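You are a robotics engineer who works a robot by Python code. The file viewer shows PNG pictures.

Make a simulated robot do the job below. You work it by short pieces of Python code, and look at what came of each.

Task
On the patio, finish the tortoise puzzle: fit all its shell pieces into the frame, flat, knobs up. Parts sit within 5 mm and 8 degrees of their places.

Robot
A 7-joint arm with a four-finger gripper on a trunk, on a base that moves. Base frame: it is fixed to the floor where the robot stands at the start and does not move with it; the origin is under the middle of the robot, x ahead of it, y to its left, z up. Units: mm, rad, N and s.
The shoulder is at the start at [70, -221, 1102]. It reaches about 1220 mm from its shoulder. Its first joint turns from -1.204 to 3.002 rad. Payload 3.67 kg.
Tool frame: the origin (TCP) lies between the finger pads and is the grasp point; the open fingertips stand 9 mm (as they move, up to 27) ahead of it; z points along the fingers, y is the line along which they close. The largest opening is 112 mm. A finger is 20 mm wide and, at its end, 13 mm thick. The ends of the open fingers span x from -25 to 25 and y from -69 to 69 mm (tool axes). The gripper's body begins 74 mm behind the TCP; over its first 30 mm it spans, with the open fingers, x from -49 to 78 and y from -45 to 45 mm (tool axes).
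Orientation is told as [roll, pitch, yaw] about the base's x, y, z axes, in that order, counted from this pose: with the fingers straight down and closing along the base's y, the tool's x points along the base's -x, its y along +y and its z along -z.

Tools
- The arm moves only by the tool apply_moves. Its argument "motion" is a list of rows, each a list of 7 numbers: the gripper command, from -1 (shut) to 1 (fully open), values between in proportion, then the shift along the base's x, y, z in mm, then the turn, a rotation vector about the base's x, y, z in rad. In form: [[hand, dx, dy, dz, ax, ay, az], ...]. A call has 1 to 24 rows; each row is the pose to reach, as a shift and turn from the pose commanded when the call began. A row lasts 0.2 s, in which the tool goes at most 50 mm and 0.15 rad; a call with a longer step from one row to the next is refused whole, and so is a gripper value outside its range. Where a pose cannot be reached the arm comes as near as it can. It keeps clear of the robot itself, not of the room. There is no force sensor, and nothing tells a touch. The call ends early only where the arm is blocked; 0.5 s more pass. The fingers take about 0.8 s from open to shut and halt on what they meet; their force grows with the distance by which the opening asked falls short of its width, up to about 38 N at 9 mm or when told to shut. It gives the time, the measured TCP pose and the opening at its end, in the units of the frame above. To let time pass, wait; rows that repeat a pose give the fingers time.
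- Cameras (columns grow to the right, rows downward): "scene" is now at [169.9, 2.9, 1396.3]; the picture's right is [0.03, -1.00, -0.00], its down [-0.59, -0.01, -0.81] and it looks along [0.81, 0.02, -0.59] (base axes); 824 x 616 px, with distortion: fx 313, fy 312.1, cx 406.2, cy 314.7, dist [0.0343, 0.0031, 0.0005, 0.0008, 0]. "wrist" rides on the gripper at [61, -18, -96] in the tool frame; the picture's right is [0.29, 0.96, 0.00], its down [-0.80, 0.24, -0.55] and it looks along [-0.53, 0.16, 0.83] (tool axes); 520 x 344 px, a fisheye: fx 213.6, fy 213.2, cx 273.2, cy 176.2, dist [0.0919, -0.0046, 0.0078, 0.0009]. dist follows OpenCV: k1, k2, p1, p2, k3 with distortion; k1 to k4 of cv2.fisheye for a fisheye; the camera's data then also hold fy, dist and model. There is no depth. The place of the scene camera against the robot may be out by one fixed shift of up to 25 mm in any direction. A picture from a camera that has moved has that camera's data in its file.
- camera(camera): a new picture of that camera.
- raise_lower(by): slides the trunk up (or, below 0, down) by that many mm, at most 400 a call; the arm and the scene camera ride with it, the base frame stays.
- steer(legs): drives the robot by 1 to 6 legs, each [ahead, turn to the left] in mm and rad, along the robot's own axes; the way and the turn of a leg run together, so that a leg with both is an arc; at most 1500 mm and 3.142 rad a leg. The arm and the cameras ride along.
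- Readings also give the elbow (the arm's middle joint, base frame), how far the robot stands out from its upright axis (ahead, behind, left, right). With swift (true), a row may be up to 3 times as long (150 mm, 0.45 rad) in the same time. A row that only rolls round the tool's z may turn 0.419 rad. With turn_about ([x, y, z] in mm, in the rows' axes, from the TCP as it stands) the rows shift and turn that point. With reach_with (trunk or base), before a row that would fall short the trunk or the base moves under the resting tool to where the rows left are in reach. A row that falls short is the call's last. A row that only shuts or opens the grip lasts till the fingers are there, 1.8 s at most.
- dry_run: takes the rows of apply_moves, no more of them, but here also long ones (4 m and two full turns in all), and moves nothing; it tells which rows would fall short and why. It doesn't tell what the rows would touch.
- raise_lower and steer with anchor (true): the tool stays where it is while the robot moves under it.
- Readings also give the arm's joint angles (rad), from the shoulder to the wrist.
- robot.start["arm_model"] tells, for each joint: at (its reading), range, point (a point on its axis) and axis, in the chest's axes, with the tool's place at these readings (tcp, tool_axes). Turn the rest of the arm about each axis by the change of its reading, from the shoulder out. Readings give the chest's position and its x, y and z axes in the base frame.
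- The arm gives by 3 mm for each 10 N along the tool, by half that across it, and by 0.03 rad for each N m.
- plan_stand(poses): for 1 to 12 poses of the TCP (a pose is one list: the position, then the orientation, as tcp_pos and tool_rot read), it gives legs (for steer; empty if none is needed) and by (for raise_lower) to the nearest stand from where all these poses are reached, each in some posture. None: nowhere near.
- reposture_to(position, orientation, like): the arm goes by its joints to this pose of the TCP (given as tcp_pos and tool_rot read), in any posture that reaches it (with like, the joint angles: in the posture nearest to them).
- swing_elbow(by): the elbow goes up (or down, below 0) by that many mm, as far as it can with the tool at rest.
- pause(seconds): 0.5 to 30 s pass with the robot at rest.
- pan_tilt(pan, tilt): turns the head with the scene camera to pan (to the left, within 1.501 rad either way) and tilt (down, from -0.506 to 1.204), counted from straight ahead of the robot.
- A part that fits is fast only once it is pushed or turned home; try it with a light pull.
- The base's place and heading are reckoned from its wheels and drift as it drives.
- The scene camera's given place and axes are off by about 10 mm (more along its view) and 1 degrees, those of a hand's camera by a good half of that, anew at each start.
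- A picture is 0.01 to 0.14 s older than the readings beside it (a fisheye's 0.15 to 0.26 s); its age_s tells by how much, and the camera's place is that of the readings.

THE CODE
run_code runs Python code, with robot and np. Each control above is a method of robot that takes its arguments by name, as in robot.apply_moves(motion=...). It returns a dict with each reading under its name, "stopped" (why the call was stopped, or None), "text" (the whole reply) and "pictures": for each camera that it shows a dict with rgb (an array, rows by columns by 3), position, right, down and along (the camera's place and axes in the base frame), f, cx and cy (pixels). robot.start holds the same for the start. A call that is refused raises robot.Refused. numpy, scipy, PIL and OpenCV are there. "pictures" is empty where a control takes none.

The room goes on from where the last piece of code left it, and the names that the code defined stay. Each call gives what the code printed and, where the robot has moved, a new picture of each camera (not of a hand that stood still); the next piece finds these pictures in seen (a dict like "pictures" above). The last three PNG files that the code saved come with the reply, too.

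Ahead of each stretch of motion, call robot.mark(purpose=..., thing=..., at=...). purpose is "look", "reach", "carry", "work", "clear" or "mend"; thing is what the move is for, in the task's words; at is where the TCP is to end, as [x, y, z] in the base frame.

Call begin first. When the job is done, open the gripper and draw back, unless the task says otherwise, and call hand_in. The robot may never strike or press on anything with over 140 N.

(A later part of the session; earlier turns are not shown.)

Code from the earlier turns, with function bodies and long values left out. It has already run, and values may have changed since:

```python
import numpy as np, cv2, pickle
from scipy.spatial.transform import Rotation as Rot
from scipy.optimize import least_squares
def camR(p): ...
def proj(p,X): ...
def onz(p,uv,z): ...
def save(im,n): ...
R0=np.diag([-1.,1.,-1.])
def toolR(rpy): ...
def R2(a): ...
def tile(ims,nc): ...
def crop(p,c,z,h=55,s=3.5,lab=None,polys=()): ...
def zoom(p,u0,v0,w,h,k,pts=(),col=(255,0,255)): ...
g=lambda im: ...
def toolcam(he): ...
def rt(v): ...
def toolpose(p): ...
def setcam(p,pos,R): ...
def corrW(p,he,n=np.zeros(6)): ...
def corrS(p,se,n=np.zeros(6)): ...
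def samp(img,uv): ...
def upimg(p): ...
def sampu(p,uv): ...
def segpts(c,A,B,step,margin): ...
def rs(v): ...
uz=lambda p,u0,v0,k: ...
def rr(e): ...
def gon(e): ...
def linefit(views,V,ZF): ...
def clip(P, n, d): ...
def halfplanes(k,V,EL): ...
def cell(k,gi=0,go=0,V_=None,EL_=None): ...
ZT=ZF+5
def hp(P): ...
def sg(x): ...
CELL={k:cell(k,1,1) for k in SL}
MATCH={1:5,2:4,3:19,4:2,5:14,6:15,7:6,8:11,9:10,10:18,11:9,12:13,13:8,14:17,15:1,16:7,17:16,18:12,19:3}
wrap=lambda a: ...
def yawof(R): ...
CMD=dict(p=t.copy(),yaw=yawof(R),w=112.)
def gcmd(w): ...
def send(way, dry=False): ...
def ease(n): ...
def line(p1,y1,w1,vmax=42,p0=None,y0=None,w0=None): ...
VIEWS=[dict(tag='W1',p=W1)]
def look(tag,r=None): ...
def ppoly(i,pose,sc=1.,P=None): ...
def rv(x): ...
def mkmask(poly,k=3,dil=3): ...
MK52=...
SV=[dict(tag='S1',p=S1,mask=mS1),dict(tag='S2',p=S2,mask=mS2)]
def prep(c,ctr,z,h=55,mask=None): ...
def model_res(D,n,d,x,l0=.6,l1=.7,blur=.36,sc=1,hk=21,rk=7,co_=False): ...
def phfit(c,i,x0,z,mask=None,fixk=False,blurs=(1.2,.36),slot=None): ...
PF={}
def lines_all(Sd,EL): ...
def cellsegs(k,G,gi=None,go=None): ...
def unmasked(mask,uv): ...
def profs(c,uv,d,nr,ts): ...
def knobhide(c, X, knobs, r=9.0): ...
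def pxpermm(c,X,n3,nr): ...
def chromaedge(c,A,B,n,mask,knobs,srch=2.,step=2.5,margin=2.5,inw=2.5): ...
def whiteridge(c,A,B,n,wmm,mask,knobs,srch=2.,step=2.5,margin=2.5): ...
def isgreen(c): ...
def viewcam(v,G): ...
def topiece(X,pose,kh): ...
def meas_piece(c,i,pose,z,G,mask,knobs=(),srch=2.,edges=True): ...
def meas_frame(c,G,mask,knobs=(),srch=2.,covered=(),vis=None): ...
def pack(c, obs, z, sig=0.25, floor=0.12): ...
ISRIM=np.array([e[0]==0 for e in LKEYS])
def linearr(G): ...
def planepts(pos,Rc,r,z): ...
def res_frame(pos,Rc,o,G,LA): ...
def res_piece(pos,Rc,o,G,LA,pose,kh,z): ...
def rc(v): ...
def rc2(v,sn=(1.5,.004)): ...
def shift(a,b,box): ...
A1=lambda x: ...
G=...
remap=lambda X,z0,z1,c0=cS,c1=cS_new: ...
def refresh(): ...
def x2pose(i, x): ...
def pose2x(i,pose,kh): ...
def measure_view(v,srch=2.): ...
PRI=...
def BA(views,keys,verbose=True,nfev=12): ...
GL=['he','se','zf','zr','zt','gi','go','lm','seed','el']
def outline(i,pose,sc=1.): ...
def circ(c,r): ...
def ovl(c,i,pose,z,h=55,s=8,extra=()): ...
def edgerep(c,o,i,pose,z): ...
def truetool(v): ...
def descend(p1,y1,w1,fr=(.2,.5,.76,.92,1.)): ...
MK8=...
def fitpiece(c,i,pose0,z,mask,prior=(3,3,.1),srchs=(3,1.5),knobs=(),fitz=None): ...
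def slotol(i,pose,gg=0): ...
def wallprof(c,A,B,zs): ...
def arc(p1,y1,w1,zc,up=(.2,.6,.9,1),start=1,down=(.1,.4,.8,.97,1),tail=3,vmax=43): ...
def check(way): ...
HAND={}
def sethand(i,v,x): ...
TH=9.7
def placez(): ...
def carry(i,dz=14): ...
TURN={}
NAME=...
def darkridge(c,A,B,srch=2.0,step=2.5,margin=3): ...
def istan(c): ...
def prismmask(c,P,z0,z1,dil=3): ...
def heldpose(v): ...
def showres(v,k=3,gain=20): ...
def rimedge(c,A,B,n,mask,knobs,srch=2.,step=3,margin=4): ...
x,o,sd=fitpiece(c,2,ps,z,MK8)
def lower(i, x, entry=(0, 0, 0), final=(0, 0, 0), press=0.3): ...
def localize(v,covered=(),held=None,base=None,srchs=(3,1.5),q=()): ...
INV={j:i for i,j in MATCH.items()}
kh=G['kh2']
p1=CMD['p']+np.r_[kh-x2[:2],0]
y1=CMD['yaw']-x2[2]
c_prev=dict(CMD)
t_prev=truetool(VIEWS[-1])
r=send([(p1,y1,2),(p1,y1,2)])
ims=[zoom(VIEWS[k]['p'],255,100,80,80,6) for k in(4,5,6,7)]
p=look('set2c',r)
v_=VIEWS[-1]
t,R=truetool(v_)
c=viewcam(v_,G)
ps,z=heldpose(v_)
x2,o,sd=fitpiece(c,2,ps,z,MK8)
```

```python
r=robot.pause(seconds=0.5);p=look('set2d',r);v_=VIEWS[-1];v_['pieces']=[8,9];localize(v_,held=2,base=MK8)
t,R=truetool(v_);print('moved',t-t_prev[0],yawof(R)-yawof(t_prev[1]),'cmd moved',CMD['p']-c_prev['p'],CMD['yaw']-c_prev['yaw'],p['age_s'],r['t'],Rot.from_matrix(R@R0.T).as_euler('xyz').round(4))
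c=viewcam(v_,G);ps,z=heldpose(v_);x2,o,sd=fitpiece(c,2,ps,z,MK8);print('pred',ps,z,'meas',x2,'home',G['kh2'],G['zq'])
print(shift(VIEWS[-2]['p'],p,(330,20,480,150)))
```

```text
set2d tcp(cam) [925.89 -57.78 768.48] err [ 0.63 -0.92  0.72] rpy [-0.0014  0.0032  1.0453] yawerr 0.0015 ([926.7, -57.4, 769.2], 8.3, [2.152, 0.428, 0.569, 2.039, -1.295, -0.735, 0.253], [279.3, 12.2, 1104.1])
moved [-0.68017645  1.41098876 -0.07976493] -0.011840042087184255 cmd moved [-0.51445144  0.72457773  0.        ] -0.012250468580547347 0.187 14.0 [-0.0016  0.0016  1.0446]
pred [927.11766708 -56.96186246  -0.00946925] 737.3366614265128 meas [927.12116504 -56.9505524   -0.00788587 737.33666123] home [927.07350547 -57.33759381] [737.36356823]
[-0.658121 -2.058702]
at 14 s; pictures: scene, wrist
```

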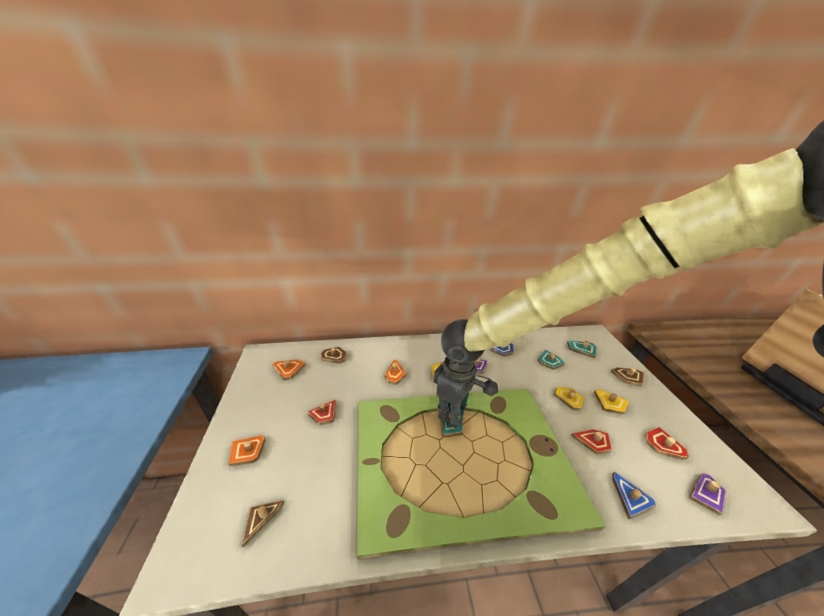

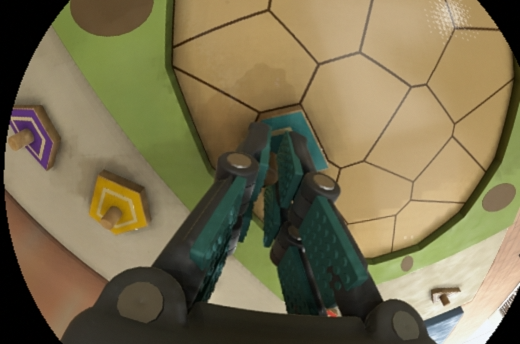

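```python
G['q2']=x2[:3].copy();PLACED=[2]
def visq(i,yaw):
    # worst vertex sd of in-hand measurement, when the piece is at home with the tool at this yaw
    tc=toolcam(G['he']);kh=G['kh%d'%i];R=toolR([0,0,yaw]);P=CELL[MATCH[i]]-kh;Hh=np.diag([1/.5**2,1/.5**2,1/.05**2])
    for sc in(1,.64):
        for a,b in zip(P,np.roll(P,-1,0)):
            L=np.linalg.norm(b-a)*sc
            if L<6: continue
            t=np.arange(2.5,L-2.5,1.5)/L;X=sc*(a+np.outer(t,b-a));n=np.array([(b-a)[1],-(b-a)[0]])/np.linalg.norm(b-a)
            uv=proj(tc,np.c_[X,np.full(len(X),-31.)]@R);X=X[unmasked(MK8d,uv)]
            J=np.c_[np.tile(n,(len(X),1)),n[1]*X[:,0]-n[0]*X[:,1]];Hh+=J.T@J/.3**2
    Cv=np.linalg.inv(Hh);return max(np.sqrt(np.linalg.eigvalsh(Jv@Cv@Jv.T)[-1]) for x in P for Jv in[np.array([[1,0,-x[1]],[0,1,x[0]]])])
MK8d=cv2.dilate(MK8.astype(np.uint8),np.ones((3,3),np.uint8))>0
def knobclear(i,yaw,placed):
    m=99
    for j in placed:
        d=np.abs(R2(-yaw)@(G['kh%d'%j]-G['kh%d'%i]))-[25.5,24.5];m=min(m,np.linalg.norm(np.maximum(d,0))+min(0,d.max())-7)
    return m
ORDER=[19,1,7,16,4,15,13,5,11,12,9,18,8,17,6,3,14,10]
for i in ORDER: TURN[i]=wrap(-G['p%d'%i][2])
def planyaws(order,placed,y0):
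    ys=np.radians(np.arange(-100,131,5));cost=None;back=[];placed=list(placed);info=[]
    for i in order:
        pk=ys-TURN[i];vq=np.array([visq(i,y) for y in ys]);kc=np.array([knobclear(i,y,placed) for y in ys]);info.append((vq,kc))
        lim=lambda y:np.maximum(0,np.abs(y-.25)-1.0)**2*3+np.maximum(0,np.abs(y-.25)-1.65)*100
        own=6*vq+np.maximum(0,6-kc)*.5+lim(ys)+lim(pk)
        tr=lambda d:.3*np.abs(d)+np.maximum(0,np.abs(d)-1)*1.5
        if cost is None: cost=own+tr(pk-y0);back.append(None)
        else: T=cost[None,:]+tr(pk[:,None]-ys[None,:]);back.append(T.argmin(1));cost=own+T.min(1)
        placed.append(i)
    k=cost.argmin();out={}
    for i,b,(vq,kc) in zip(order[::-1],back[::-1],info[::-1]):
        out[i]=(ys[k],vq[k],kc[k])
        if b is not None:k=b[k]
    return {i:out[i] for i in order}
YP=planyaws(ORDER,PLACED,CMD['yaw'])
for i,(y,vq,kc) in YP.items(): print(i,'slot',MATCH[i],'pick %.0f place %.0f vis %.2f clear %.1f'%(np.degrees(y-TURN[i]),np.degrees(y),vq,kc),G['kh%d'%i].round(1),G['p%d'%i][:2].round(0))
print(visq(2,1.05))
```

```text
19 slot 3 pick 74 place -55 vis 0.17 clear 8.7 [908.9 -19.8] [ 850. -579.]
1 slot 5 pick -66 place 55 vis 0.21 clear 4.8 [957.3 -77.4] [688. 290.]
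7 slot 6 pick 74 place 45 vis 0.12 clear 13.3 [ 933.9 -118.9] [1086.  101.]
16 slot 7 pick -9 place -50 vis 0.15 clear 15.5 [ 923.6 -175.2] [ 931. -396.]
4 slot 2 pick -46 place -45 vis 0.14 clear 10.5 [911.6  32.7] [925. 259.]
15 slot 1 pick -45 place 45 vis 0.13 clear 27.1 [865.1  68.9] [1057. -484.]
13 slot 8 pick 41 place -40 vis 0.11 clear 66.9 [ 857.2 -247.8] [1183. -581.]
5 slot 14 pick -37 place 75 vis 0.13 clear 39.8 [788.3  55.3] [1058.  408.]
11 slot 9 pick 74 place 0 vis 0.12 clear 32.2 [ 812.4 -189.2] [1191. -361.]
12 slot 13 pick -1 place 70 vis 0.12 clear 25.9 [773.2  -1.3] [1261. -480.]
9 slot 10 pick 89 place -70 vis 0.29 clear 22.4 [ 768.3 -147. ] [1137. -135.]
18 slot 12 pick -71 place 20 vis 0.14 clear 8.9 [745.3 -43.1] [ 808. -418.]
8 slot 11 pick -67 place 105 vis 0.13 clear 20.6 [767.6 -92.1] [1087.  -34.]
17 slot 16 pick 95 place -60 vis 0.13 clear 27.0 [867.3 -70.7] [ 941. -550.]
6 slot 15 pick -47 place 15 vis 0.12 clear 21.3 [850.    2.2] [1124.  293.]
3 slot 19 pick 7 place -50 vis 0.19 clear 18.7 [812.3 -50.7] [807. 384.]
14 slot 17 pick -59 place -30 vis 0.15 clear 27.2 [ 870.4 -145.3] [1050. -374.]
10 slot 18 pick -34 place -35 vis 0.18 clear 22.8 [ 821.9 -118. ] [1225. -220.]
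0.26550912594026954
at 14 s; pictures: none, as the robot has not moved
```

```python
c=viewcam(SV[2],G)
for i in MATCH:
    if i in(1,2,3,4,5,8,9): continue
    x0=PF[i,'S'][0].copy();x0[:2]=onz(c,proj(PF[i,'S'][1],np.r_[x0[:2],ZT]),G['zt'][0])[0,:2]
    x_,e=phfit(c,i,x0,G['zt'][0],SV[2]['mask'],blurs=(.8,.4));G['p%d'%i],G['kh%d'%i]=x2pose(i,x_)
for u in SV: u['pieces']=[];u['op']={}
VIEWS[0]['pieces']=[];VIEWS[0]['op']={}
for i in ORDER: TURN[i]=wrap(-G['p%d'%i][2])
YP=planyaws(ORDER,PLACED,CMD['yaw'])
print({i:(int(np.degrees(y-TURN[i])),int(round(np.degrees(y))),round(float(vq),2),int(kc)) for i,(y,vq,kc) in YP.items()})
ZH=834
def release_and_reach(i,prev):
    y1=YP[i][0]-TURN[i];tgt=G['p%d'%i][:2];p0=CMD['p'].copy();w0=CMD['w'];CMD['w']=22
    way=arc([*tgt,ZH],y1,52,845,up=(.12,.42,.78,.95,1),start=2,down=(.2,.6,.9,1),tail=2);CMD['w']=w0
    print('rows',len(way),'yaw',round(np.degrees(y1),1))
    if not check(way): return None
    robot.mark(purpose='clear',thing=NAME[prev]+' shell piece',at=[float(p0[0]),float(p0[1]),float(p0[2]+30)])
    r=send([(p0,CMD['yaw'],22)])
    robot.mark(purpose='reach',thing=NAME[i]+' shell piece',at=[*map(float,tgt),760.])
    return send(way)
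r=release_and_reach(19,2);print(r['text']);p=look('hover19',r)
```

```text
{19: (58, -70, 0.21, 12), 1: (-65, 55, 0.21, 4), 7: (70, 40, 0.13, 8), 16: (-2, -45, 0.13, 23), 4: (-41, -40, 0.14, 11), 15: (-38, 55, 0.13, 34), 13: (46, -35, 0.15, 28), 5: (-37, 75, 0.13, 30), 11: (77, 5, 0.13, 22), 12: (3, 75, 0.11, 15), 9: (88, -70, 0.29, 22), 18: (-66, 25, 0.13, 19), 8: (-66, 105, 0.13, 20), 17: (94, -60, 0.13, 26), 6: (-48, 15, 0.13, 18), 3: (6, -50, 0.19, 16), 14: (-48, -20, 0.14, 27), 10: (-17, -25, 0.14, 15)}
rows 18 yaw 58.8
t: 19.6
tcp_pos: [852.2, -582.2, 836.1]
tool_rot: [0.0, 0.001, 1.032]
gripper_width: 51.9
joint angles: [2.883, 0.878, -0.449, 1.967, -1.007, -0.724, -0.878]
elbow: [515.7, -601.3, 1403.4]
joints allow a turn about the tool's z of: [5.585, -2.094]
trunk travel left (down, up): [-550.0, 290.0]
robot x, y, heading: [280.0, 11.7, 0.089]
stands out: [576.0, 280.0, 300.0, 731.0]
chest position: [280.2, 11.3, 1102.6]
chest axes: [[0.9961, 0.0888, -0.0003], [-0.0888, 0.9961, 0.0012], [0.0004, -0.0012, 1.0]]
head pan, tilt: [0.026, 0.632]
hover19 tcp(cam) [ 852.5  -583.47  835.7 ] err [ 2.15 -1.38  1.7 ] rpy [-0.      0.      1.0311] yawerr 0.0049 ([852.2, -582.2, 836.1], 51.9, [2.883, 0.878, -0.449, 1.967, -1.007, -0.724, -0.878], [280.2, 11.3, 1102.6])
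at 20 s; pictures: scene, wrist
```

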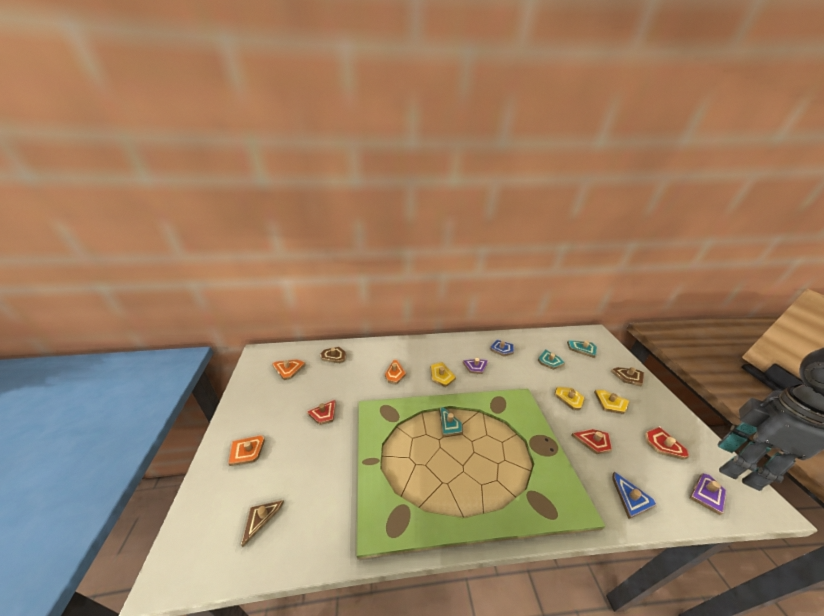

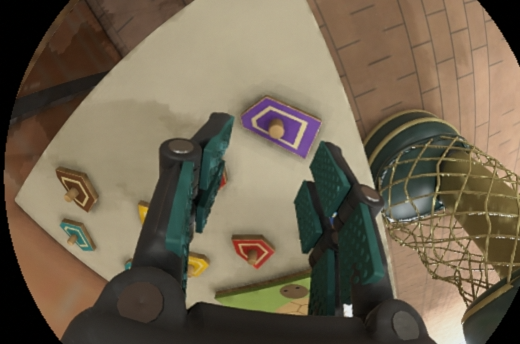

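```python
SEENC={1,2,3,5,8,9}
def visible_pieces(v,maxd=360,frac=.6):
    c=viewcam(v,G);out=[]
    for i in MATCH:
        if i in PLACED: continue
        P=outline(i,G['p%d'%i]);P=np.vstack([P,(P+np.roll(P,1,0))/2]);X=np.c_[P,np.full(len(P),G['zt'][0])];uv=proj(c,X)
        ins=(uv[:,0]>3)&(uv[:,0]<516)&(uv[:,1]>3)&(uv[:,1]<340)
        if np.linalg.norm(X.mean(0)-c['position'])<maxd and (ins&unmasked(v['mask'],uv)).mean()>=frac: out.append(i)
    return out
def measure_hover(i,show=True):
    v=VIEWS[-1];v.update(mask=MK52,sn=(1,.003),frame=False);G['n_'+v['tag']]=np.zeros(6);c=viewcam(v,G)
    vis=sorted(set(visible_pieces(v)+[i]));v['pieces']=vis
    # local map: pieces are re-found in this view, so the pick depends on this picture only
    for j in vis:
        x_,e=phfit(c,j,pose2x(j,G['p%d'%j],G['kh%d'%j]),G['zt'][0],MK52,fixk=(j in SEENC and j!=i));G['p%d'%j],G['kh%d'%j]=x2pose(j,x_)
        if j==i: kph=G['kh%d'%j].copy();eph=e
    keys=['p%d'%j for j in vis]+['kh%d'%j for j in vis if j==i or j not in SEENC]
    for sr in(2,1.5): measure_view(v,sr);BA([v],keys,verbose=0)
    c=viewcam(v,G);o=v['op'][i];r_=res_piece(c['position'],camR(c),o,G,linearr(G),G['p%d'%i],G['kh%d'%i],G['zt'][0])
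    print('P',i,'pose',G['p%d'%i].round(3),'kh',G['kh%d'%i].round(2),'photometric kh',(kph-G['kh%d'%i]).round(2),'rms %.2f n %d e %.1f'%(np.sqrt(np.mean(r_**2)),len(r_),eph),'view dz %.2f'%G['n_'+v['tag']][2],vis)
    SEENC.add(i);HOV[i]=v
    if show: edgerep(c,o,i,G['p%d'%i],G['zt'][0]);save(ovl(c,i,G['p%d'%i],G['zt'][0]),'a.png')
    return np.sqrt(np.mean(r_**2))
HOV={2:VIEWS[2]}
measure_hover(19)
```

```text
P 19 pose [ 847.51  -577.308    2.257] kh [911.65 -20.22] photometric kh [0.83 0.22] rms 0.19 n 105 e 12.1 view dz 1.32 [16, 19]
19 [('e', (3, 15), 10, -0.14), ('e', (3, 2), 22, 0.02), ('e', (3, 16), 2, -0.21), ('e', (3, 4), 22, 0.02), ('e', (0, 2), 14, -0.23), ('w', (3, 15), 6, -0.29), ('w', (3, 2), 13, 0.09), ('w', (3, 16), 1, -0.46), ('w', (3, 4), 7, 0.1), ('w', (0, 2), 8, -0.22)]
at 20 s; pictures: a.png
```

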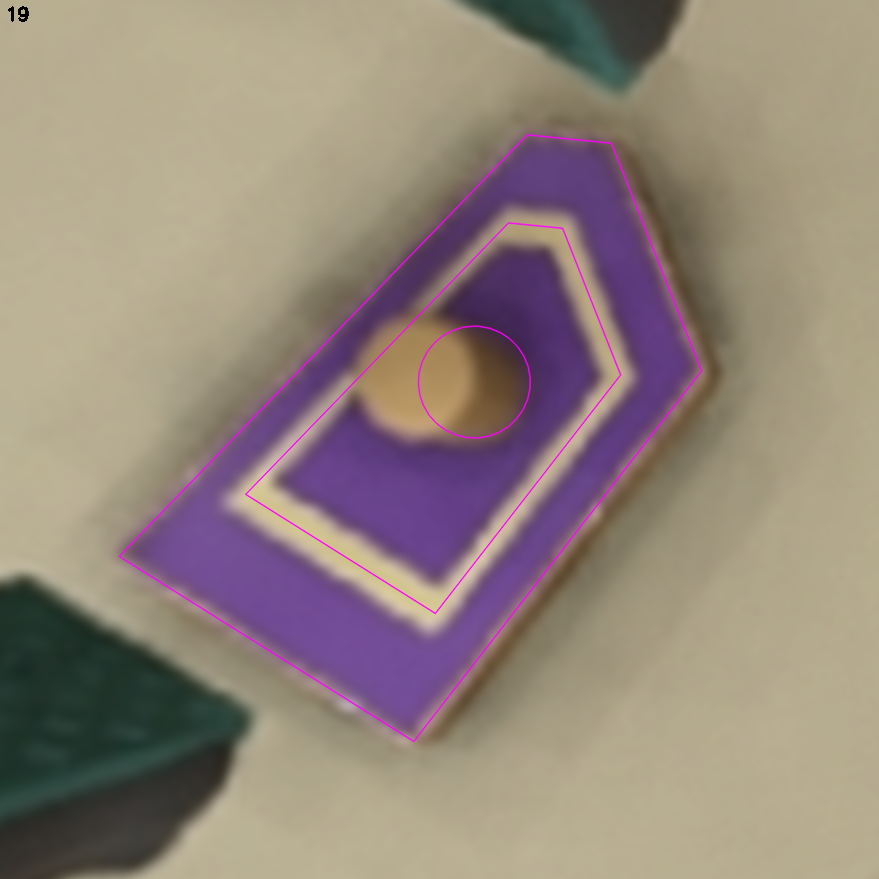

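```python
G['es']=A1(0)
def res_piece(pos,Rc,o,G,LA,pose,kh,z):
    X=(planepts(pos,Rc,o['r'],z)-pose[:2])@R2(pose[2]);n=LA[0][o['idx']];d=LA[1][o['idx']]-np.where(ISRIM[o['idx']],G['go'][0],G['gi'][0])-n@kh
    return (n*X).sum(1)-np.where(o['kind']=='w',G['lm'][0]*d,d+G['eb'][0]+G['eb'][1]*(d-28))
G['eb']=np.zeros(2);PRI['eb']=(np.zeros(2),np.array([1,.05]))
Gs={k:v.copy() for k,v in G.items()}
def tags(*t): return [v for v in VIEWS+SV if v['tag'] in t]
use=tags('W1','hover2b','low2','grip2','over2','set2d','hover19','S1','S3')
keys=sorted({'%s%d'%(a,i) for v in use for i in v.get('op',{}) for a in('p','kh')})
BA(use,[k for k in GL if k!='he']+['eb']+keys,verbose=2)
for v in use:
    for i,o in v.get('op',{}).items():
        if i in(2,3,8,9,19): print(v['tag'],end=' ');edgerep(viewcam(v,G),o,i,G['p%d'%i],G['zt'][0])
```

```text
cost 129 3833 it 2
se [16.752   7.3278 10.1941  0.0018  0.0199 -0.0176] +- [2.3096 2.3787 1.7651 0.0031 0.0027 0.0021]
zf [727.5339] +- [0.4675]
zr [736.4361] +- [0.4734]
zt [727.7662] +- [0.8705]
gi [0.6432] +- [0.3659]
go [0.8953] +- [0.4897]
lm [0.6261] +- [0.0088]
el [845.1554 -69.5799 124.4333 168.1138   0.2225   0.3133] +- [0.4178 0.518  0.2662 0.3632 0.0028 0.0037]
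eb [-0.8163  0.0006] +- [0.3852 0.0124]
n_W1 [-6.4773 -2.3961  0.849  -0.0003  0.0009 -0.0024] +- [0.8688 0.6694 1.2215 0.0024 0.0023 0.0014]
n_hover2b [-0.3632  0.5305 -0.3801  0.0015 -0.0007  0.    ] +- [0.405  0.452  0.4219 0.0008 0.001  0.0009]
n_low2 [ 0.7977 -0.8305 -0.312   0.0008 -0.0004  0.0005] +- [0.3968 0.4425 0.381  0.0005 0.0007 0.001 ]
n_grip2 [-0.2806  0.1114 -1.0451 -0.0003  0.001   0.0004] +- [0.3983 0.4495 0.3812 0.0005 0.0007 0.001 ]
n_over2 [-0.4763  0.4457  1.1924 -0.0002 -0.0005 -0.0002] +- [0.4487 0.5526 0.3931 0.001  0.0009 0.001 ]
n_set2d [ 1.0717 -0.2816  0.4     0.0012 -0.0004 -0.0007] +- [0.4481 0.5557 0.3928 0.001  0.0008 0.001 ]
n_hover19 [ 0.0085  0.01    0.4424 -0.0004  0.0006 -0.    ] +- [0.9903 0.9905 0.7639 0.0028 0.0029 0.003 ]
n_S1 [ 0.1777  0.1744 -0.0004 -0.0001  0.0002 -0.0002] +- [1.4872 1.6981 1.5312 0.0021 0.0022 0.0015]
n_S3 [-0.0089  0.0171 -0.0201  0.      0.     -0.    ] +- [0.6843 0.6859 0.6846 0.001  0.001  0.001 ]
W1 frame 281 0.11; hover2b frame 273 0.16; hover2b P1 27 0.12; hover2b P2 93 0.10; hover2b P3 88 0.13; hover2b P5 31 0.38; hover2b P7 17 0.58; low2 frame 278 0.15; low2 P1 12 0.04; low2 P2 52 0.08; low2 P3 96 0.11; low2 P5 33 0.34; grip2 frame 273 0.15; grip2 P1 14 0.04; grip2 P3 97 0.10; grip2 P5 34 0.38; over2 frame 494 0.05; over2 P8 85 0.12; over2 P9 72 0.17; set2d frame 484 0.06; set2d P8 83 0.07; set2d P9 69 0.22; hover19 P16 47 0.18; hover19 P19 105 0.11; S1 frame 285 0.19; S3 frame 253 0.19
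hover2b 2 [('e', (4, 16), 15, -0.06), ('e', (4, 3), 26, -0.04), ('e', (4, 6), 8, -0.07), ('e', (4, 5), 16, -0.15), ('w', (4, 16), 9, 0.0), ('w', (4, 3), 7, 0.09), ('w', (4, 6), 4, 0.05), ('w', (4, 5), 8, 0.07)]
hover2b 3 [('e', (19, 18), 1, 0.18), ('e', (19, 16), 17, 0.07), ('e', (19, 11), 13, 0.07), ('e', (19, 12), 1, -0.04), ('e', (19, 13), 14, -0.01), ('e', (19, 15), 15, 0.11), ('w', (19, 18), 1, -0.04), ('w', (19, 16), 3, 0.07), ('w', (19, 11), 7, 0.09), ('w', (19, 12), 1, 0.09), ('w', (19, 13), 8, -0.02), ('w', (19, 15), 7, -0.01)]
low2 2 [('e', (4, 16), 7, -0.04), ('e', (4, 3), 7, -0.27), ('e', (4, 6), 12, 0.04), ('e', (4, 5), 3, -0.19), ('w', (4, 16), 6, -0.03), ('w', (4, 3), 5, 0.07), ('w', (4, 6), 6, 0.04), ('w', (4, 5), 6, -0.01)]
low2 3 [('e', (19, 18), 1, 0.18), ('e', (19, 16), 11, 0.04), ('e', (19, 11), 16, -0.04), ('e', (19, 12), 2, 0.12), ('e', (19, 13), 17, 0.01), ('e', (19, 15), 18, -0.02), ('w', (19, 18), 1, -0.08), ('w', (19, 16), 3, 0.17), ('w', (19, 11), 9, 0.02), ('w', (19, 12), 1, 0.11), ('w', (19, 13), 9, 0.0), ('w', (19, 15), 8, 0.13)]
grip2 3 [('e', (19, 18), 1, 0.15), ('e', (19, 16), 11, 0.06), ('e', (19, 11), 16, 0.06), ('e', (19, 12), 2, 0.13), ('e', (19, 13), 17, 0.03), ('e', (19, 15), 18, 0.08), ('w', (19, 18), 1, -0.19), ('w', (19, 16), 3, 0.11), ('w', (19, 11), 9, 0.04), ('w', (19, 12), 1, 0.02), ('w', (19, 13), 10, 0.01), ('w', (19, 15), 8, -0.02)]
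over2 8 [('e', (11, 18), 11, -0.01), ('e', (11, 19), 15, -0.14), ('e', (11, 10), 12, 0.0), ('e', (11, 12), 15, -0.02), ('e', (0, 9), 4, -0.9), ('w', (11, 18), 6, -0.1), ('w', (11, 19), 8, 0.01), ('w', (11, 10), 5, 0.01), ('w', (11, 12), 9, -0.06)]
over2 9 [('e', (10, 18), 12, 0.18), ('e', (10, 11), 8, 0.05), ('e', (10, 9), 10, -0.01), ('e', (0, 8), 11, 0.58), ('e', (0, 9), 5, 0.27), ('w', (10, 18), 7, 0.02), ('w', (10, 11), 6, -0.11), ('w', (10, 9), 6, -0.1), ('w', (0, 8), 4, -0.05), ('w', (0, 9), 3, -0.23)]
set2d 8 [('e', (11, 18), 11, -0.11), ('e', (11, 19), 15, 0.01), ('e', (11, 10), 11, -0.01), ('e', (11, 12), 14, -0.0), ('e', (0, 9), 3, -1.25), ('w', (11, 18), 6, -0.02), ('w', (11, 19), 9, -0.03), ('w', (11, 10), 5, -0.01), ('w', (11, 12), 9, -0.05)]
set2d 9 [('e', (10, 18), 13, 0.32), ('e', (10, 11), 7, 0.0), ('e', (10, 9), 10, -0.12), ('e', (0, 8), 10, 0.83), ('e', (0, 9), 4, 0.42), ('w', (10, 18), 7, -0.07), ('w', (10, 11), 6, -0.08), ('w', (10, 9), 6, -0.12), ('w', (0, 8), 3, -0.07), ('w', (0, 9), 3, -0.33)]
hover19 19 [('e', (3, 15), 10, -0.02), ('e', (3, 2), 22, 0.02), ('e', (3, 16), 2, -0.05), ('e', (3, 4), 22, 0.07), ('e', (0, 2), 14, -0.09), ('w', (3, 15), 6, -0.07), ('w', (3, 2), 13, -0.03), ('w', (3, 16), 1, -0.14), ('w', (3, 4), 7, -0.1), ('w', (0, 2), 8, -0.1)]
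at 20 s; pictures: none, as the robot has not moved
```

```python
PRI['eb']=(np.array([-.8,0]),np.array([.3,1e-4]));PRI['gi']=(A1(.63),A1(.2));G['zq']=G['zf']+TH
def meas_piece(c,i,pose,z,G,mask,knobs=(),srch=2.,edges=True):
    kh=G['kh%d'%i];P,sgs=cellsegs(MATCH[i],G);L=lines_all(G['seed'].reshape(-1,2),G['el']);out=[];lm=G['lm'][0];eb=G['eb'][0]
    kn=[(pose[0],pose[1],z,z+22)]+list(knobs)
    for e,a,b in sgs:
        n0=L[e][0];n=R2(pose[2])@n0;dd=n0@(a-kh)
        A,B=[np.r_[topiece(x+eb*n0,pose,kh),z] for x in(a,b)]
        k=np.linalg.norm(proj(c,(A+B)/2+np.r_[n,0])-proj(c,(A+B)/2))
        if edges and (dd*.31-.8)*k>2.8:
            uv=chromaedge(c,A,B,n,mask,kn,srch,margin=3)
            if len(uv): out.append(('e',e,uv))
        A,B=[np.r_[topiece(kh+lm*(x-kh),pose,kh),z] for x in(a,b)]
        uv=whiteridge(c,A,B,n,dd*.12,mask,kn,srch)
        if len(uv): out.append(('w',e,uv))
    return out
def model_res(D,n,d,x,l0=.565,l1=.685,blur=.36,sc=1,hk=20,rk=6.8,co_=False):
    X,I,J,lean=D;nw=n@R2(x[2]).T;Y=X-x[:2];t=Y@nw.T;w=np.linalg.norm(nw@J,axis=1)*blur;d=d*sc;kd=n@x[3:5]
    top=sg(((d-.8-t)/w).min(1));line=sg(((kd+l1*(d-kd)-t)/w).min(1))-sg(((kd+l0*(d-kd)-t)/w).min(1));rim=sg(((d-t)/w).min(1))
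    bd=((d+np.maximum(0,-(nw@lean)*9)-t));body=sg((bd/w).min(1));ao=np.exp(np.minimum(bd.min(1),0)/5)
    Y=Y-R2(x[2])@x[3:5];L=np.linalg.norm(lean)*hk*1.1;e=lean/np.linalg.norm(lean);a=np.clip(Y@e,0,L);kn=sg((rk-np.linalg.norm(Y-a[:,None]*e,axis=1))/w.mean());kt=sg((rk*1.1-np.linalg.norm(Y-L*e,axis=1))/w.mean());kn=np.maximum(kn,kt)
    ka=np.exp(-np.maximum(np.linalg.norm(Y,axis=1)-7,0)/6)
    A=np.stack([(1-body)*(1-kn),(1-body)*(1-kn)*ao,(body-rim)*(1-kn),(rim-top)*(1-kn),(top-line)*(1-kn),line*(1-kn),top*ka*(1-kn),kn-kt,kt],1)
    co=np.linalg.solve(A.T@A+1e-2*np.eye(9),A.T@I)
    return (A@co-I).ravel()
x_,o,sd=fitpiece(viewcam(VIEWS[4],G),2,G['p2'],G['zt'][0],MK8);t,R=truetool(VIEWS[4]);KS=[R.T@(np.r_[x_[:2],x_[3]]-t)];print(KS)
x_,o,sd=fitpiece(viewcam(tags('set2d')[0],G),2,G['q2'],G['zq'][0],MK8);G['q2']=x_[:3].copy();print(G['q2']-np.r_[G['kh2'],0])
def grasp(i):
    v=HOV[i];t,R=truetool(v);kr=np.r_[np.median(KS,0)[:2],31.5];d=np.r_[G['p%d'%i][:2],G['zt']]-(t+R@kr);p1=CMD['p']+d
    print('descent',d.round(2))
    if np.linalg.norm(d[:2])>14 or not 60<-d[2]<90: print('odd descent');return None
    way=descend(p1,CMD['yaw'],26,fr=(.2,.52,.8,.95,1));way+=[(p1,CMD['yaw'],26),(p1,CMD['yaw'],2)]
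    r=send(way);look('grip%d'%i,r);return r
def measure_grip(i,show=True):
    v=VIEWS[-1];h=HOV[i];t0_,_=truetool(h);t1,_=toolpose(v['p'])
    v.update(mask=MK8d,sn=(1.2,.003),frame=False);G['n_'+v['tag']]=np.r_[t0_+v['cmd']['p']-h['cmd']['p']-t1,0,0,0];exp=t0_+v['cmd']['p']-h['cmd']['p']
    v['pieces']=[j for j in visible_pieces(v,300,.5) if j!=i and j in h['op']];v['op']={}
    if v['pieces']:
        for sr in(3,1.5): measure_view(v,sr);BA([h,v],['p%d'%j for j in h['op']],verbose=0)
    t,R=truetool(v);t0_,_=truetool(h);exp=t0_+v['cmd']['p']-h['cmd']['p'];dv=t-exp
    # height of the hand over the piece: commanded descent, tempered by what the neighbours show
    if v['op']: G['n_'+v['tag']][2]-=dv[2]*.5
    c=viewcam(v,G);x,o,sd=fitpiece(c,i,G['p%d'%i],G['zt'][0],MK8d,prior=(1.5,1.5,.05));sethand(i,v,x)
    print('width',v['r']['gripper_width'],'tool vs commanded',dv.round(2),list(v['op']),'piece moved',(x[:2]-G['p%d'%i][:2]).round(2),round(np.degrees(wrap(x[2]-G['p%d'%i][2])),2),'sd',sd.round(3),'n',len(o['w']))
    if show: edgerep(c,o,i,x[:3],x[3]);save(ovl(c,i,x[:3],x[3],h=55,s=8),'a.png')
measure_hover(19,False)
r=grasp(19);print(r['t']);measure_grip(19)
```

```text
[array([-1.11035025,  0.89761263, 31.83508773])]
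[ 0.02262419  0.37838343 -0.00617052]
P 19 pose [ 847.011 -577.267    2.256] kh [911.92 -20.16] photometric kh [-0.39  0.63] rms 0.14 n 106 e 10.5 view dz 0.41 [16, 19]
descent [ -5.27   4.8  -76.84]
grip19 tcp(cam) [ 845.52 -577.26  756.55] err [ 0.44  0.03 -0.6 ] rpy [ 0.0013 -0.0005  1.0311] yawerr 0.0048 ([846.2, -576.2, 756.4], 8.5, [2.683, 0.873, -0.422, 1.962, -1.019, -0.548, -0.853], [279.9, 11.8, 1102.4])
21.9
in hand [-2.52  1.11 31.5 ] 70.01
width 8.5 tool vs commanded [0. 0. 0.] [] piece moved [0.53 1.37] -0.18 sd [0.248 0.089 0.007 0.001] n 28
19 [('e', (3, 15), 13, 0.03), ('e', (3, 2), 10, 0.0), ('e', (0, 2), 3, 1.1), ('w', (3, 2), 2, -0.11)]
at 22 s; pictures: scene, wrist, a.png
```

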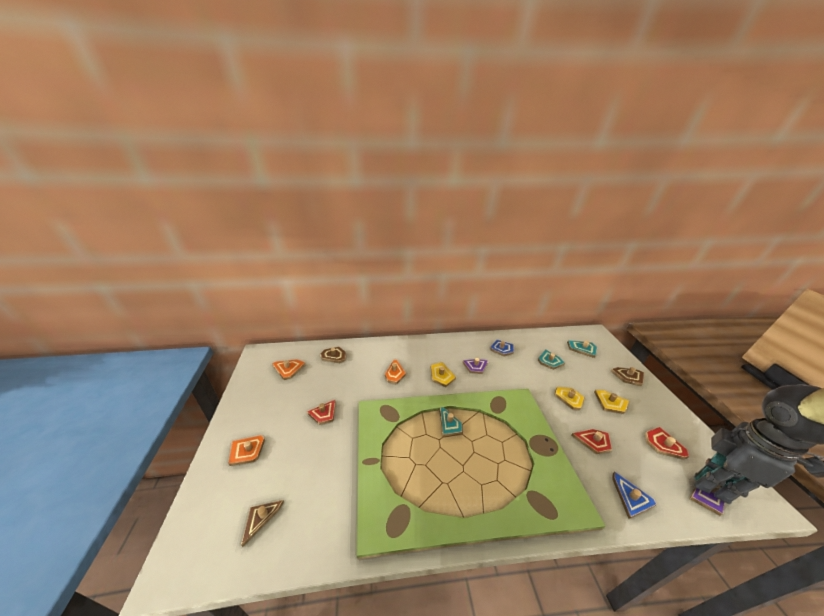

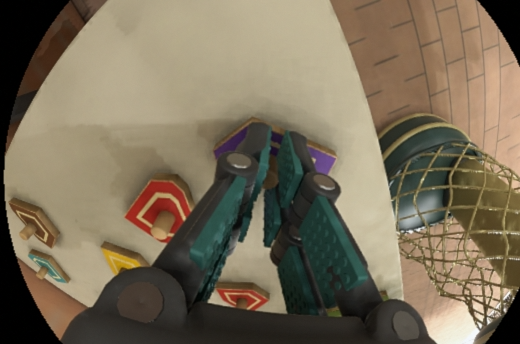

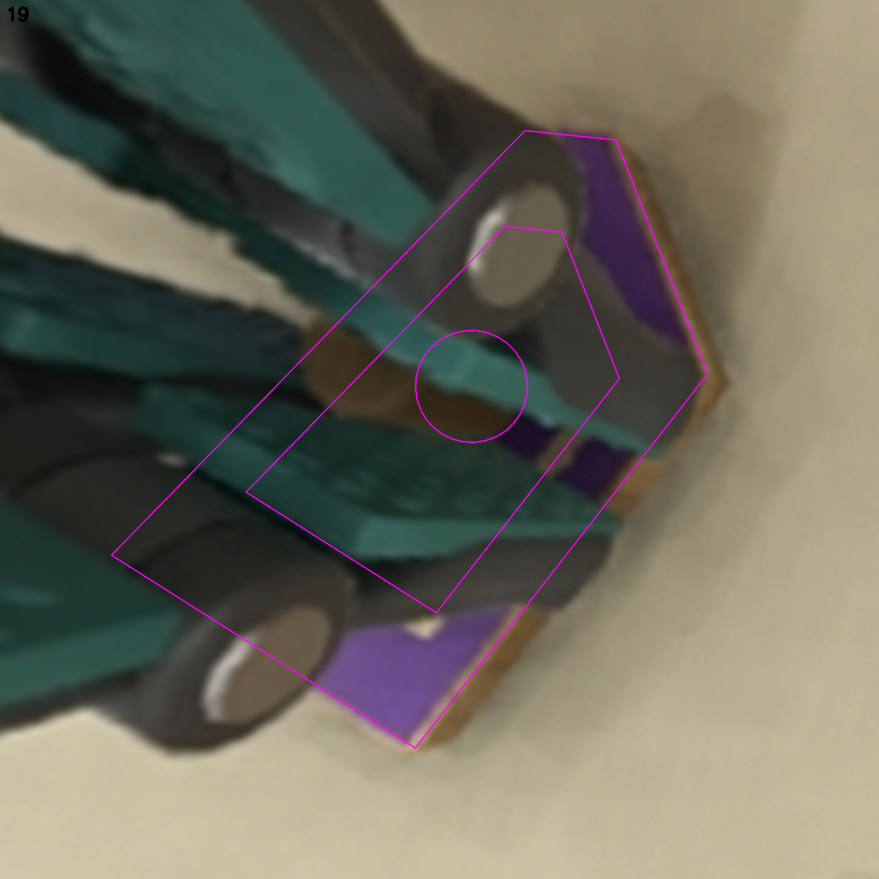

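```python
def fithand(v,i,k0,phi0,sp,show=False):
    # pose of the held piece in the tool frame, from this picture alone
    c=toolcam(G['he']);F=R0;c=setcam(v['p'],F@c['position'],F@camR(c).T) # virtual world: tool at origin, yaw 0
    k=F@k0;x0=np.r_[k[:2],phi0,k[2]];x=x0.copy();LA=linearr(G);pos,Rc=c['position'],camR(c)
    for sr in(3,2,1.5):
        o=pack(c,meas_piece(c,i,x[:3],x[3],G,MK8d,srch=sr),x[3])
        def f(y):
            r_=res_piece(pos,Rc,o,G,LA,y[:3],G['kh%d'%i],y[3])*o['w']
            return np.r_[np.sign(r_)*np.sqrt(4*np.log1p(r_*r_/4)),(y-x0)/sp]
        r=least_squares(f,x,x_scale=[1,1,.03,1]);x=r.x
    sd=np.sqrt(np.diag(np.linalg.inv(r.jac.T@r.jac)));HAND.update(i=i,k=F@np.r_[x[:2],x[3]],phi=wrap(x[2]))
    print('in hand',HAND['k'].round(2),round(np.degrees(HAND['phi']),2),'sd',sd.round(3));edgerep(c,o,i,x[:3],x[3])
    return ovl(c,i,x[:3],x[3],h=55,s=8)
im=fithand(VIEWS[-1],19,np.r_[KS[0][:2],30],HAND['phi'],np.array([.6,.4,.03,2]))
def carry(i,dz=14):
    y1=CMD['yaw']+wrap(-HAND['phi']-CMD['yaw'])
    if abs(y1-CMD['yaw']-TURN[i])>2: y1+=2*np.pi*np.sign(TURN[i])
    y1-=YERR;tgt=G['kh%d'%i]-(toolR([0,0,y1])@HAND['k'])[:2]-np.median(PERR,0)[:2];zp=G['zf'][0]+TH+HAND['k'][2]-np.median(PERR,0)[2];way=arc([*tgt,zp+dz],y1,CMD['w'],826)
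    print('rows',len(way),'yaw',round(np.degrees(y1),1))
    if not check(way): return None
    robot.mark(purpose='carry',thing=NAME[i]+' shell piece',at=[*map(float,tgt),float(zp)])
    r=send(way)
    if r['stopped']: return r
    r=robot.pause(seconds=.5);look('over%d'%i,r);return r
PERR=[np.array([1.8,-1.3,1.3])];YERR=0.001
r=carry(19);save(im,'a.png')
```

```text
in hand [-1.65  0.95 28.81] 70.34 sd [0.161 0.12  0.005 0.433]
19 [('e', (3, 15), 14, -0.01), ('e', (3, 2), 12, -0.03), ('e', (3, 16), 1, 0.16), ('e', (0, 2), 4, -0.05), ('w', (3, 2), 1, 0.2)]
rows 22 yaw -70.4
over19 tcp(cam) [910.   -17.42 777.35] err [ 1.33  0.21 -1.39] rpy [ 0.0006  0.0043 -1.2308] yawerr -0.0022 ([910.3, -18.2, 777.4], 8.5, [2.388, -0.258, 0.11, 2.054, 0.368, -0.326, 1.227], [278.9, 12.0, 1101.8])
at 27 s; pictures: scene, wrist, a.png
```

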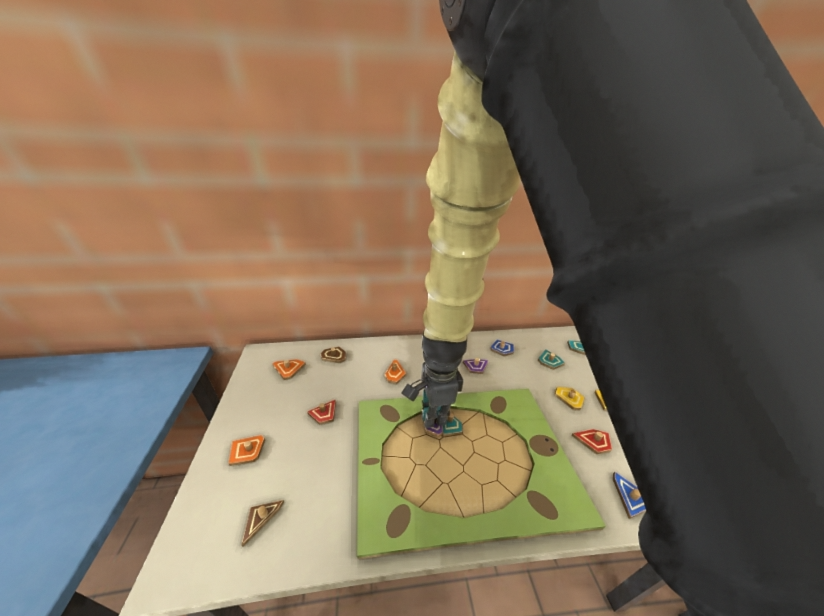

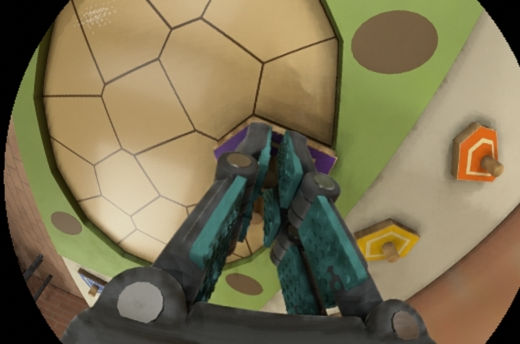

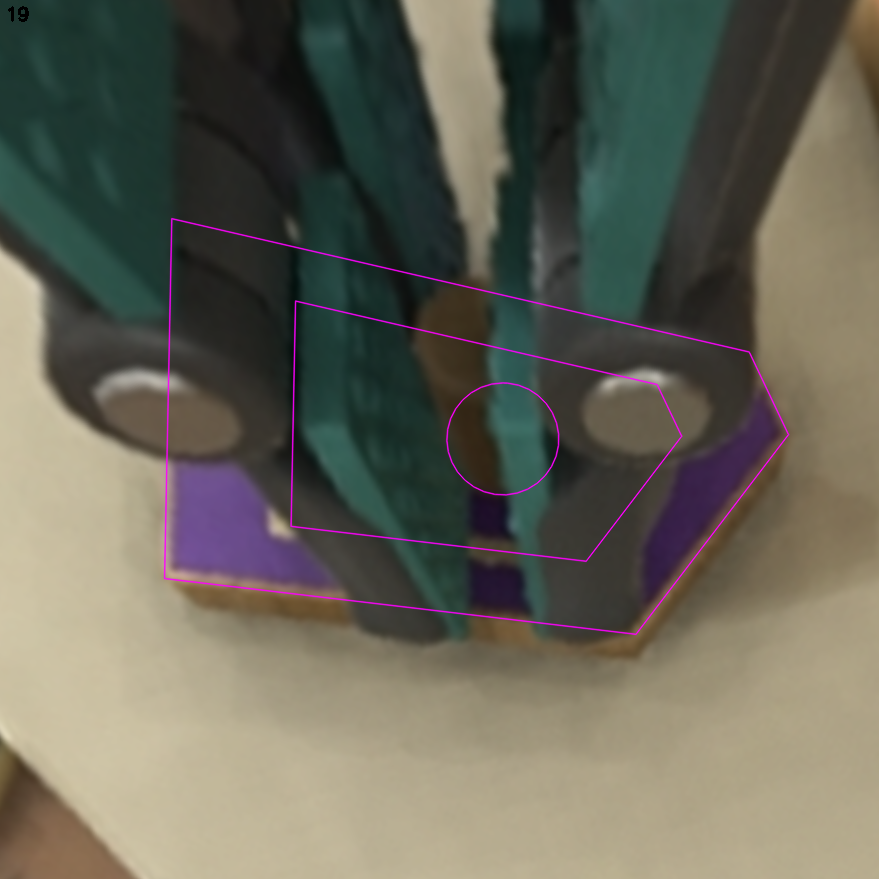

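```python
from scipy.optimize import minimize
def edgegaps(i,d,placed):
    # d=(dx,dy,dth) offset of piece i about its knob; returns list of (kind,other,gap at both ends, intrusion)
    k=MATCH[i];kh=G['kh%d'%i];L=lines_all(G['seed'].reshape(-1,2),G['el']);out=[]
    for e,a,b in cellsegs(k,G,0,0)[1]:
        n=L[e][0]
        for x in(a,b):
            J=np.r_[n,n[1]*(x-kh)[0]-n[0]*(x-kh)[1]]
            if e[0]==0: out.append(('rim',0,G['go'][0],J))
            else:
                j=INV[e[1]]
                if j in placed: out.append(('nb',j,2*G['gi'][0]+n@(topiece(x,G['q%d'%j],G['kh%d'%j])-x),J))
                else: out.append(('free',j,0,J))
    return out
def plan_entry(i,placed):
    E=edgegaps(i,None,placed);S=np.array([1,1,1/40]);ob=[e for e in E if e[0]!='free'];fr=[e for e in E if e[0]=='free']
    g0=np.array([e[2] for e in ob]);J=np.array([e[3] for e in ob]).reshape(-1,3)*S;rim=np.array([e[0]=='rim' for e in ob]);Jf=np.array([e[3] for e in fr]).reshape(-1,3)*S
    en=minimize(lambda d:np.exp(-2.5*(g0-J@d)).sum()+.004*(d@d+2*d[2]**2),np.zeros(3)).x
    fi=minimize(lambda d:(np.exp(-4*(g0-J@d-.1*rim))).sum()+.035*np.exp(2*Jf@d).sum()+.25*(d@d+2*d[2]**2),np.zeros(3)).x if len(fr) else en
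    if len(ob): print('entry',(en*S).round(3),'min gap %.2f'%(g0-J@en).min(),'| final',(fi*S).round(3),'min gap %.2f'%(g0-J@fi).min(),'| nominal min gap %.2f'%g0.min())
    return en*S,fi*S
def placed_visible(v,mask,maxd=330):
    c=viewcam(v,G);out=[]
    for i in PLACED:
        P=outline(i,G['q%d'%i]);P=np.vstack([P,(P+np.roll(P,1,0))/2]);X=np.c_[P,np.full(len(P),G['zq'][0])];uv=proj(c,X)
        ins=(uv[:,0]>3)&(uv[:,0]<516)&(uv[:,1]>3)&(uv[:,1]<340)
        if np.linalg.norm(X.mean(0)-c['position'])<maxd and (ins&unmasked(mask,uv)).mean()>=.25: out.append(i)
    return out
def measure_over(i,fit=True):
    v=VIEWS[-1];G['n_'+v['tag']]=np.zeros(6);v['sn']=(1.2,.003);cov=[MATCH[j] for j in PLACED];q=placed_visible(v,MK8d)
    localize(v,covered=cov,held=i,base=MK8,srchs=(4,2),q=q if len(PLACED)>10 else ())
    # placed pieces: priors at their last estimate
    if q:
        localize(v,covered=cov,held=i,base=MK8,srchs=(2,),q=q) if len(PLACED)>10 else None
        old={j:G['q%d'%j].copy() for j in q}
        for j in q: PRI['q%d'%j]=(old[j],QSD.get(j,np.array([.3,.3,.008])))
        for sr in(2,1.5):
            c=viewcam(v,G);v['oq']={j:o for j in q for o in[pack(c,meas_piece(c,j,G['q%d'%j],G['zq'][0],G,v['mq'],v['knobs'],srch=sr),G['zq'][0])] if o is not None and len(o['w'])>5}
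            BA([v],['q%d'%j for j in v['oq']],verbose=0)
        for j in v['oq']:
            if len(v['oq'][j]['w'])>30: QSD[j]=np.array([.12,.12,.004])
        print('placed:',' '.join('P%d(%d) %s %.1f° [chg %.2f]'%(j,len(o['w']),(G['q%d'%j][:2]-G['kh%d'%j]).round(2),np.degrees(G['q%d'%j][2]),np.linalg.norm(G['q%d'%j][:2]-old[j][:2])) for j,o in v['oq'].items()))
    c=viewcam(v,G);t,R=truetool(v);r_=res_frame(c['position'],camR(c),v['of'],G,linearr(G))
    print('frame pts',len(r_),'mad %.2f'%(1.48*np.median(np.abs(r_))),'true-cmd',(t-v['cmd']['p']).round(2),'tilt',Rot.from_matrix(R@R0.T).as_euler('xyz')[:2].round(4),'yaw %.4f'%wrap(yawof(R)-v['cmd']['yaw']))
    im=fithand(v,i,HAND['k'],HAND['phi'],np.array([.4,.4,.03,.3])) if fit else None
    ps,z=heldpose(v);x=np.r_[ps[:2],wrap(ps[2]),z];print('held off home',(x[:2]-G['kh%d'%i]).round(2),'%.2f°'%np.degrees(x[2]),'above floor %.2f'%(z-G['zq'][0]))
    a=cv2.resize(showres(v),(1300,860),interpolation=cv2.INTER_AREA);save(a if im is None else np.hstack([a,cv2.resize(im,(860,860))[:,80:780]]),'a.png')
    return x
QSD={}
x=measure_over(19);en,fi=plan_entry(19,PLACED)
```

```text
frame pts 414 mad 0.09 true-cmd [ 0.55  0.95 -1.98] tilt [-0.0008  0.0058] yaw -0.0020
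in hand [-1.63  0.86 28.54] 69.74 sd [0.126 0.12  0.005 0.256]
19 [('e', (3, 15), 14, 0.07), ('e', (3, 2), 11, -0.07), ('e', (3, 16), 1, 0.42), ('e', (0, 2), 3, 0.28), ('w', (3, 2), 1, -0.08)]
held off home [-1.42  2.39] -0.77° above floor 10.97
entry [-1.934  1.253 -0.002] min gap 2.21 | final [-0.044  0.05  -0.002] min gap 0.78 | nominal min gap 0.68
at 27 s; pictures: a.png
```

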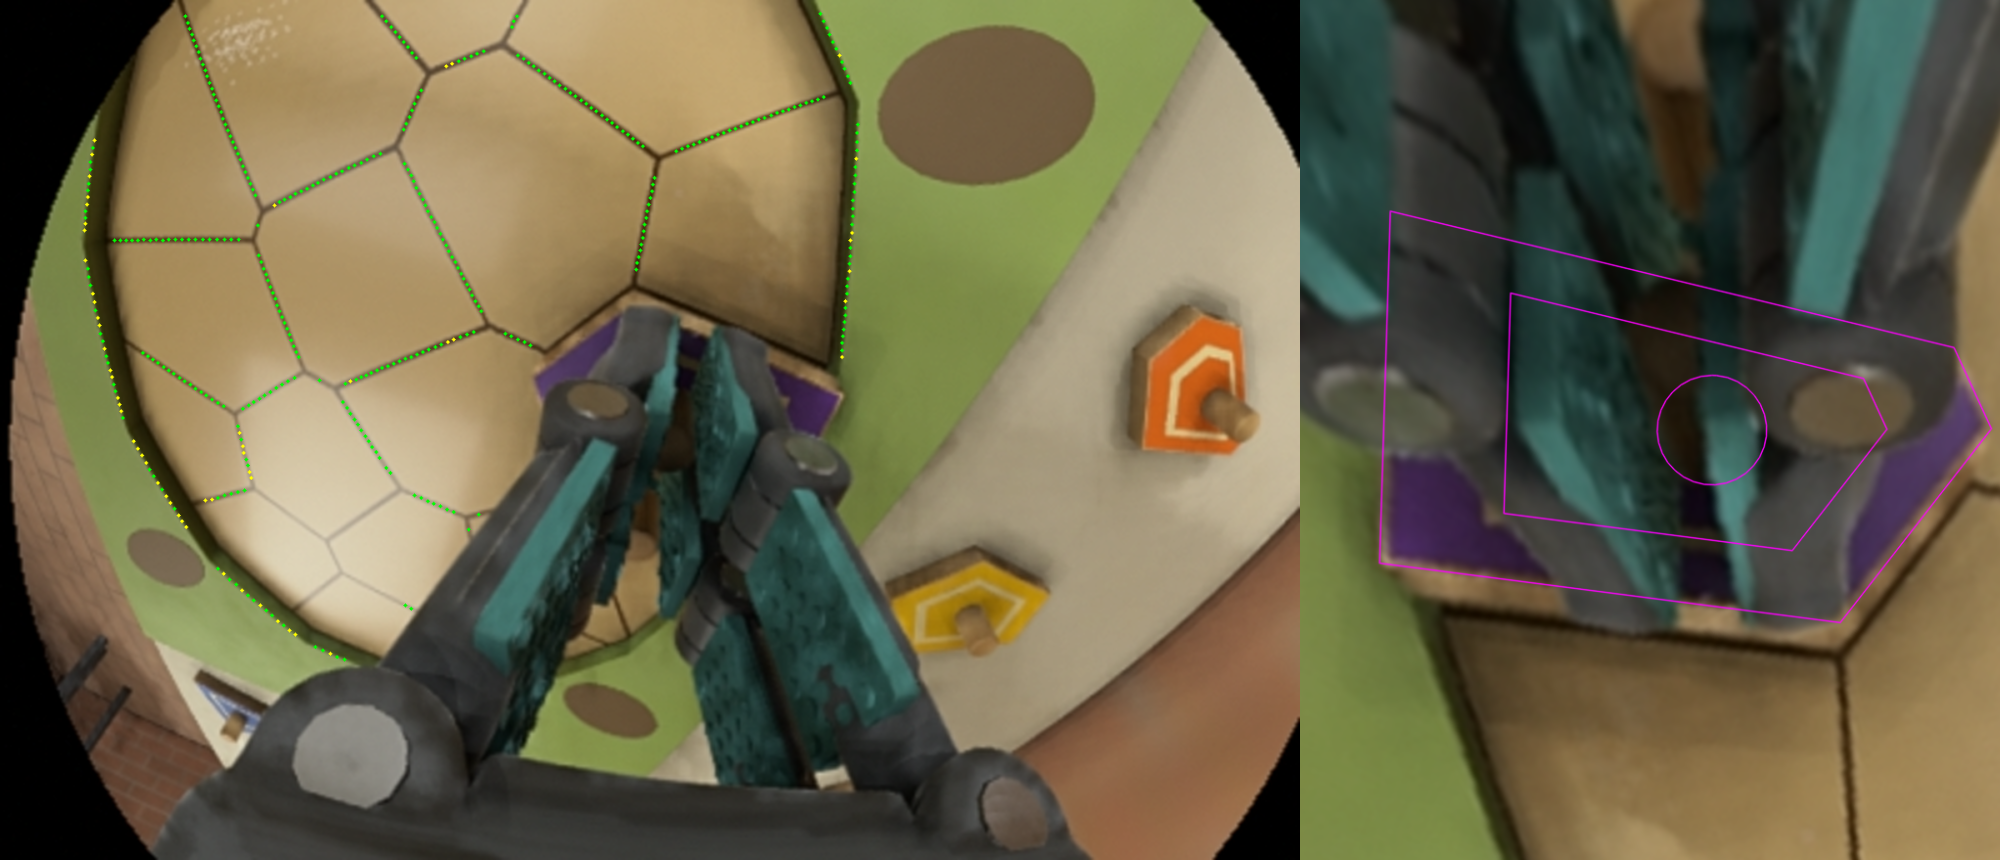

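```python
def lower(i,x,entry,final,press=.3,tight=False):
    kh=G['kh%d'%i];p0,y0,w=CMD['p'].copy(),CMD['yaw'],CMD['w'];h0=x[3]-G['zq'][0]
    def at(o,h): return (np.r_[p0[:2]+kh+np.array(o[:2])-x[:2],p0[2]-(h0-h)],y0+o[2]-wrap(x[2]),w)
    mid=(np.array(entry)+np.array(final))/2
    hs=[min(h0,14),min(h0,11.5)] if tight else [min(h0,12.5)]
    way=[at(entry,h) for h in hs]+[at(entry,7.5),at(mid,3),at(final,.8),at(final,-press)]
    print('correction',(way[0][0]-p0)[:2].round(2),round(np.degrees(way[0][1]-y0),2),'down',round(h0+press,1))
    r=send(way)
    if r['stopped']: return r
    r=robot.pause(seconds=.5);look('set%d'%i,r);return r
x_over=x;r=lower(19,x,en,fi);x=measure_over(19)
```

```text
correction [-0.52 -1.13] 0.65 down 11.3
set19 tcp(cam) [910.85 -18.65 768.09] err [0.81 1.32 0.62] rpy [-0.0002  0.0067 -1.2208] yawerr -0.0038 ([909.8, -20.2, 767.2], 8.5, [2.367, -0.253, 0.106, 2.049, 0.363, -0.311, 1.216], [279.0, 12.0, 1101.8])
frame pts 409 mad 0.09 true-cmd [ 0.12  0.94 -0.66] tilt [-0.0006  0.0058] yaw -0.0049
in hand [-1.58  0.83 28.36] 69.9 sd [0.124 0.117 0.004 0.253]
19 [('e', (3, 15), 14, 0.07), ('e', (3, 2), 11, 0.01), ('e', (3, 16), 1, 0.37), ('e', (0, 2), 3, 0.16), ('w', (3, 2), 1, 0.02)]
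held off home [-0.51  0.08] -0.11° above floor 1.21
at 29 s; pictures: scene, wrist, a.png
```

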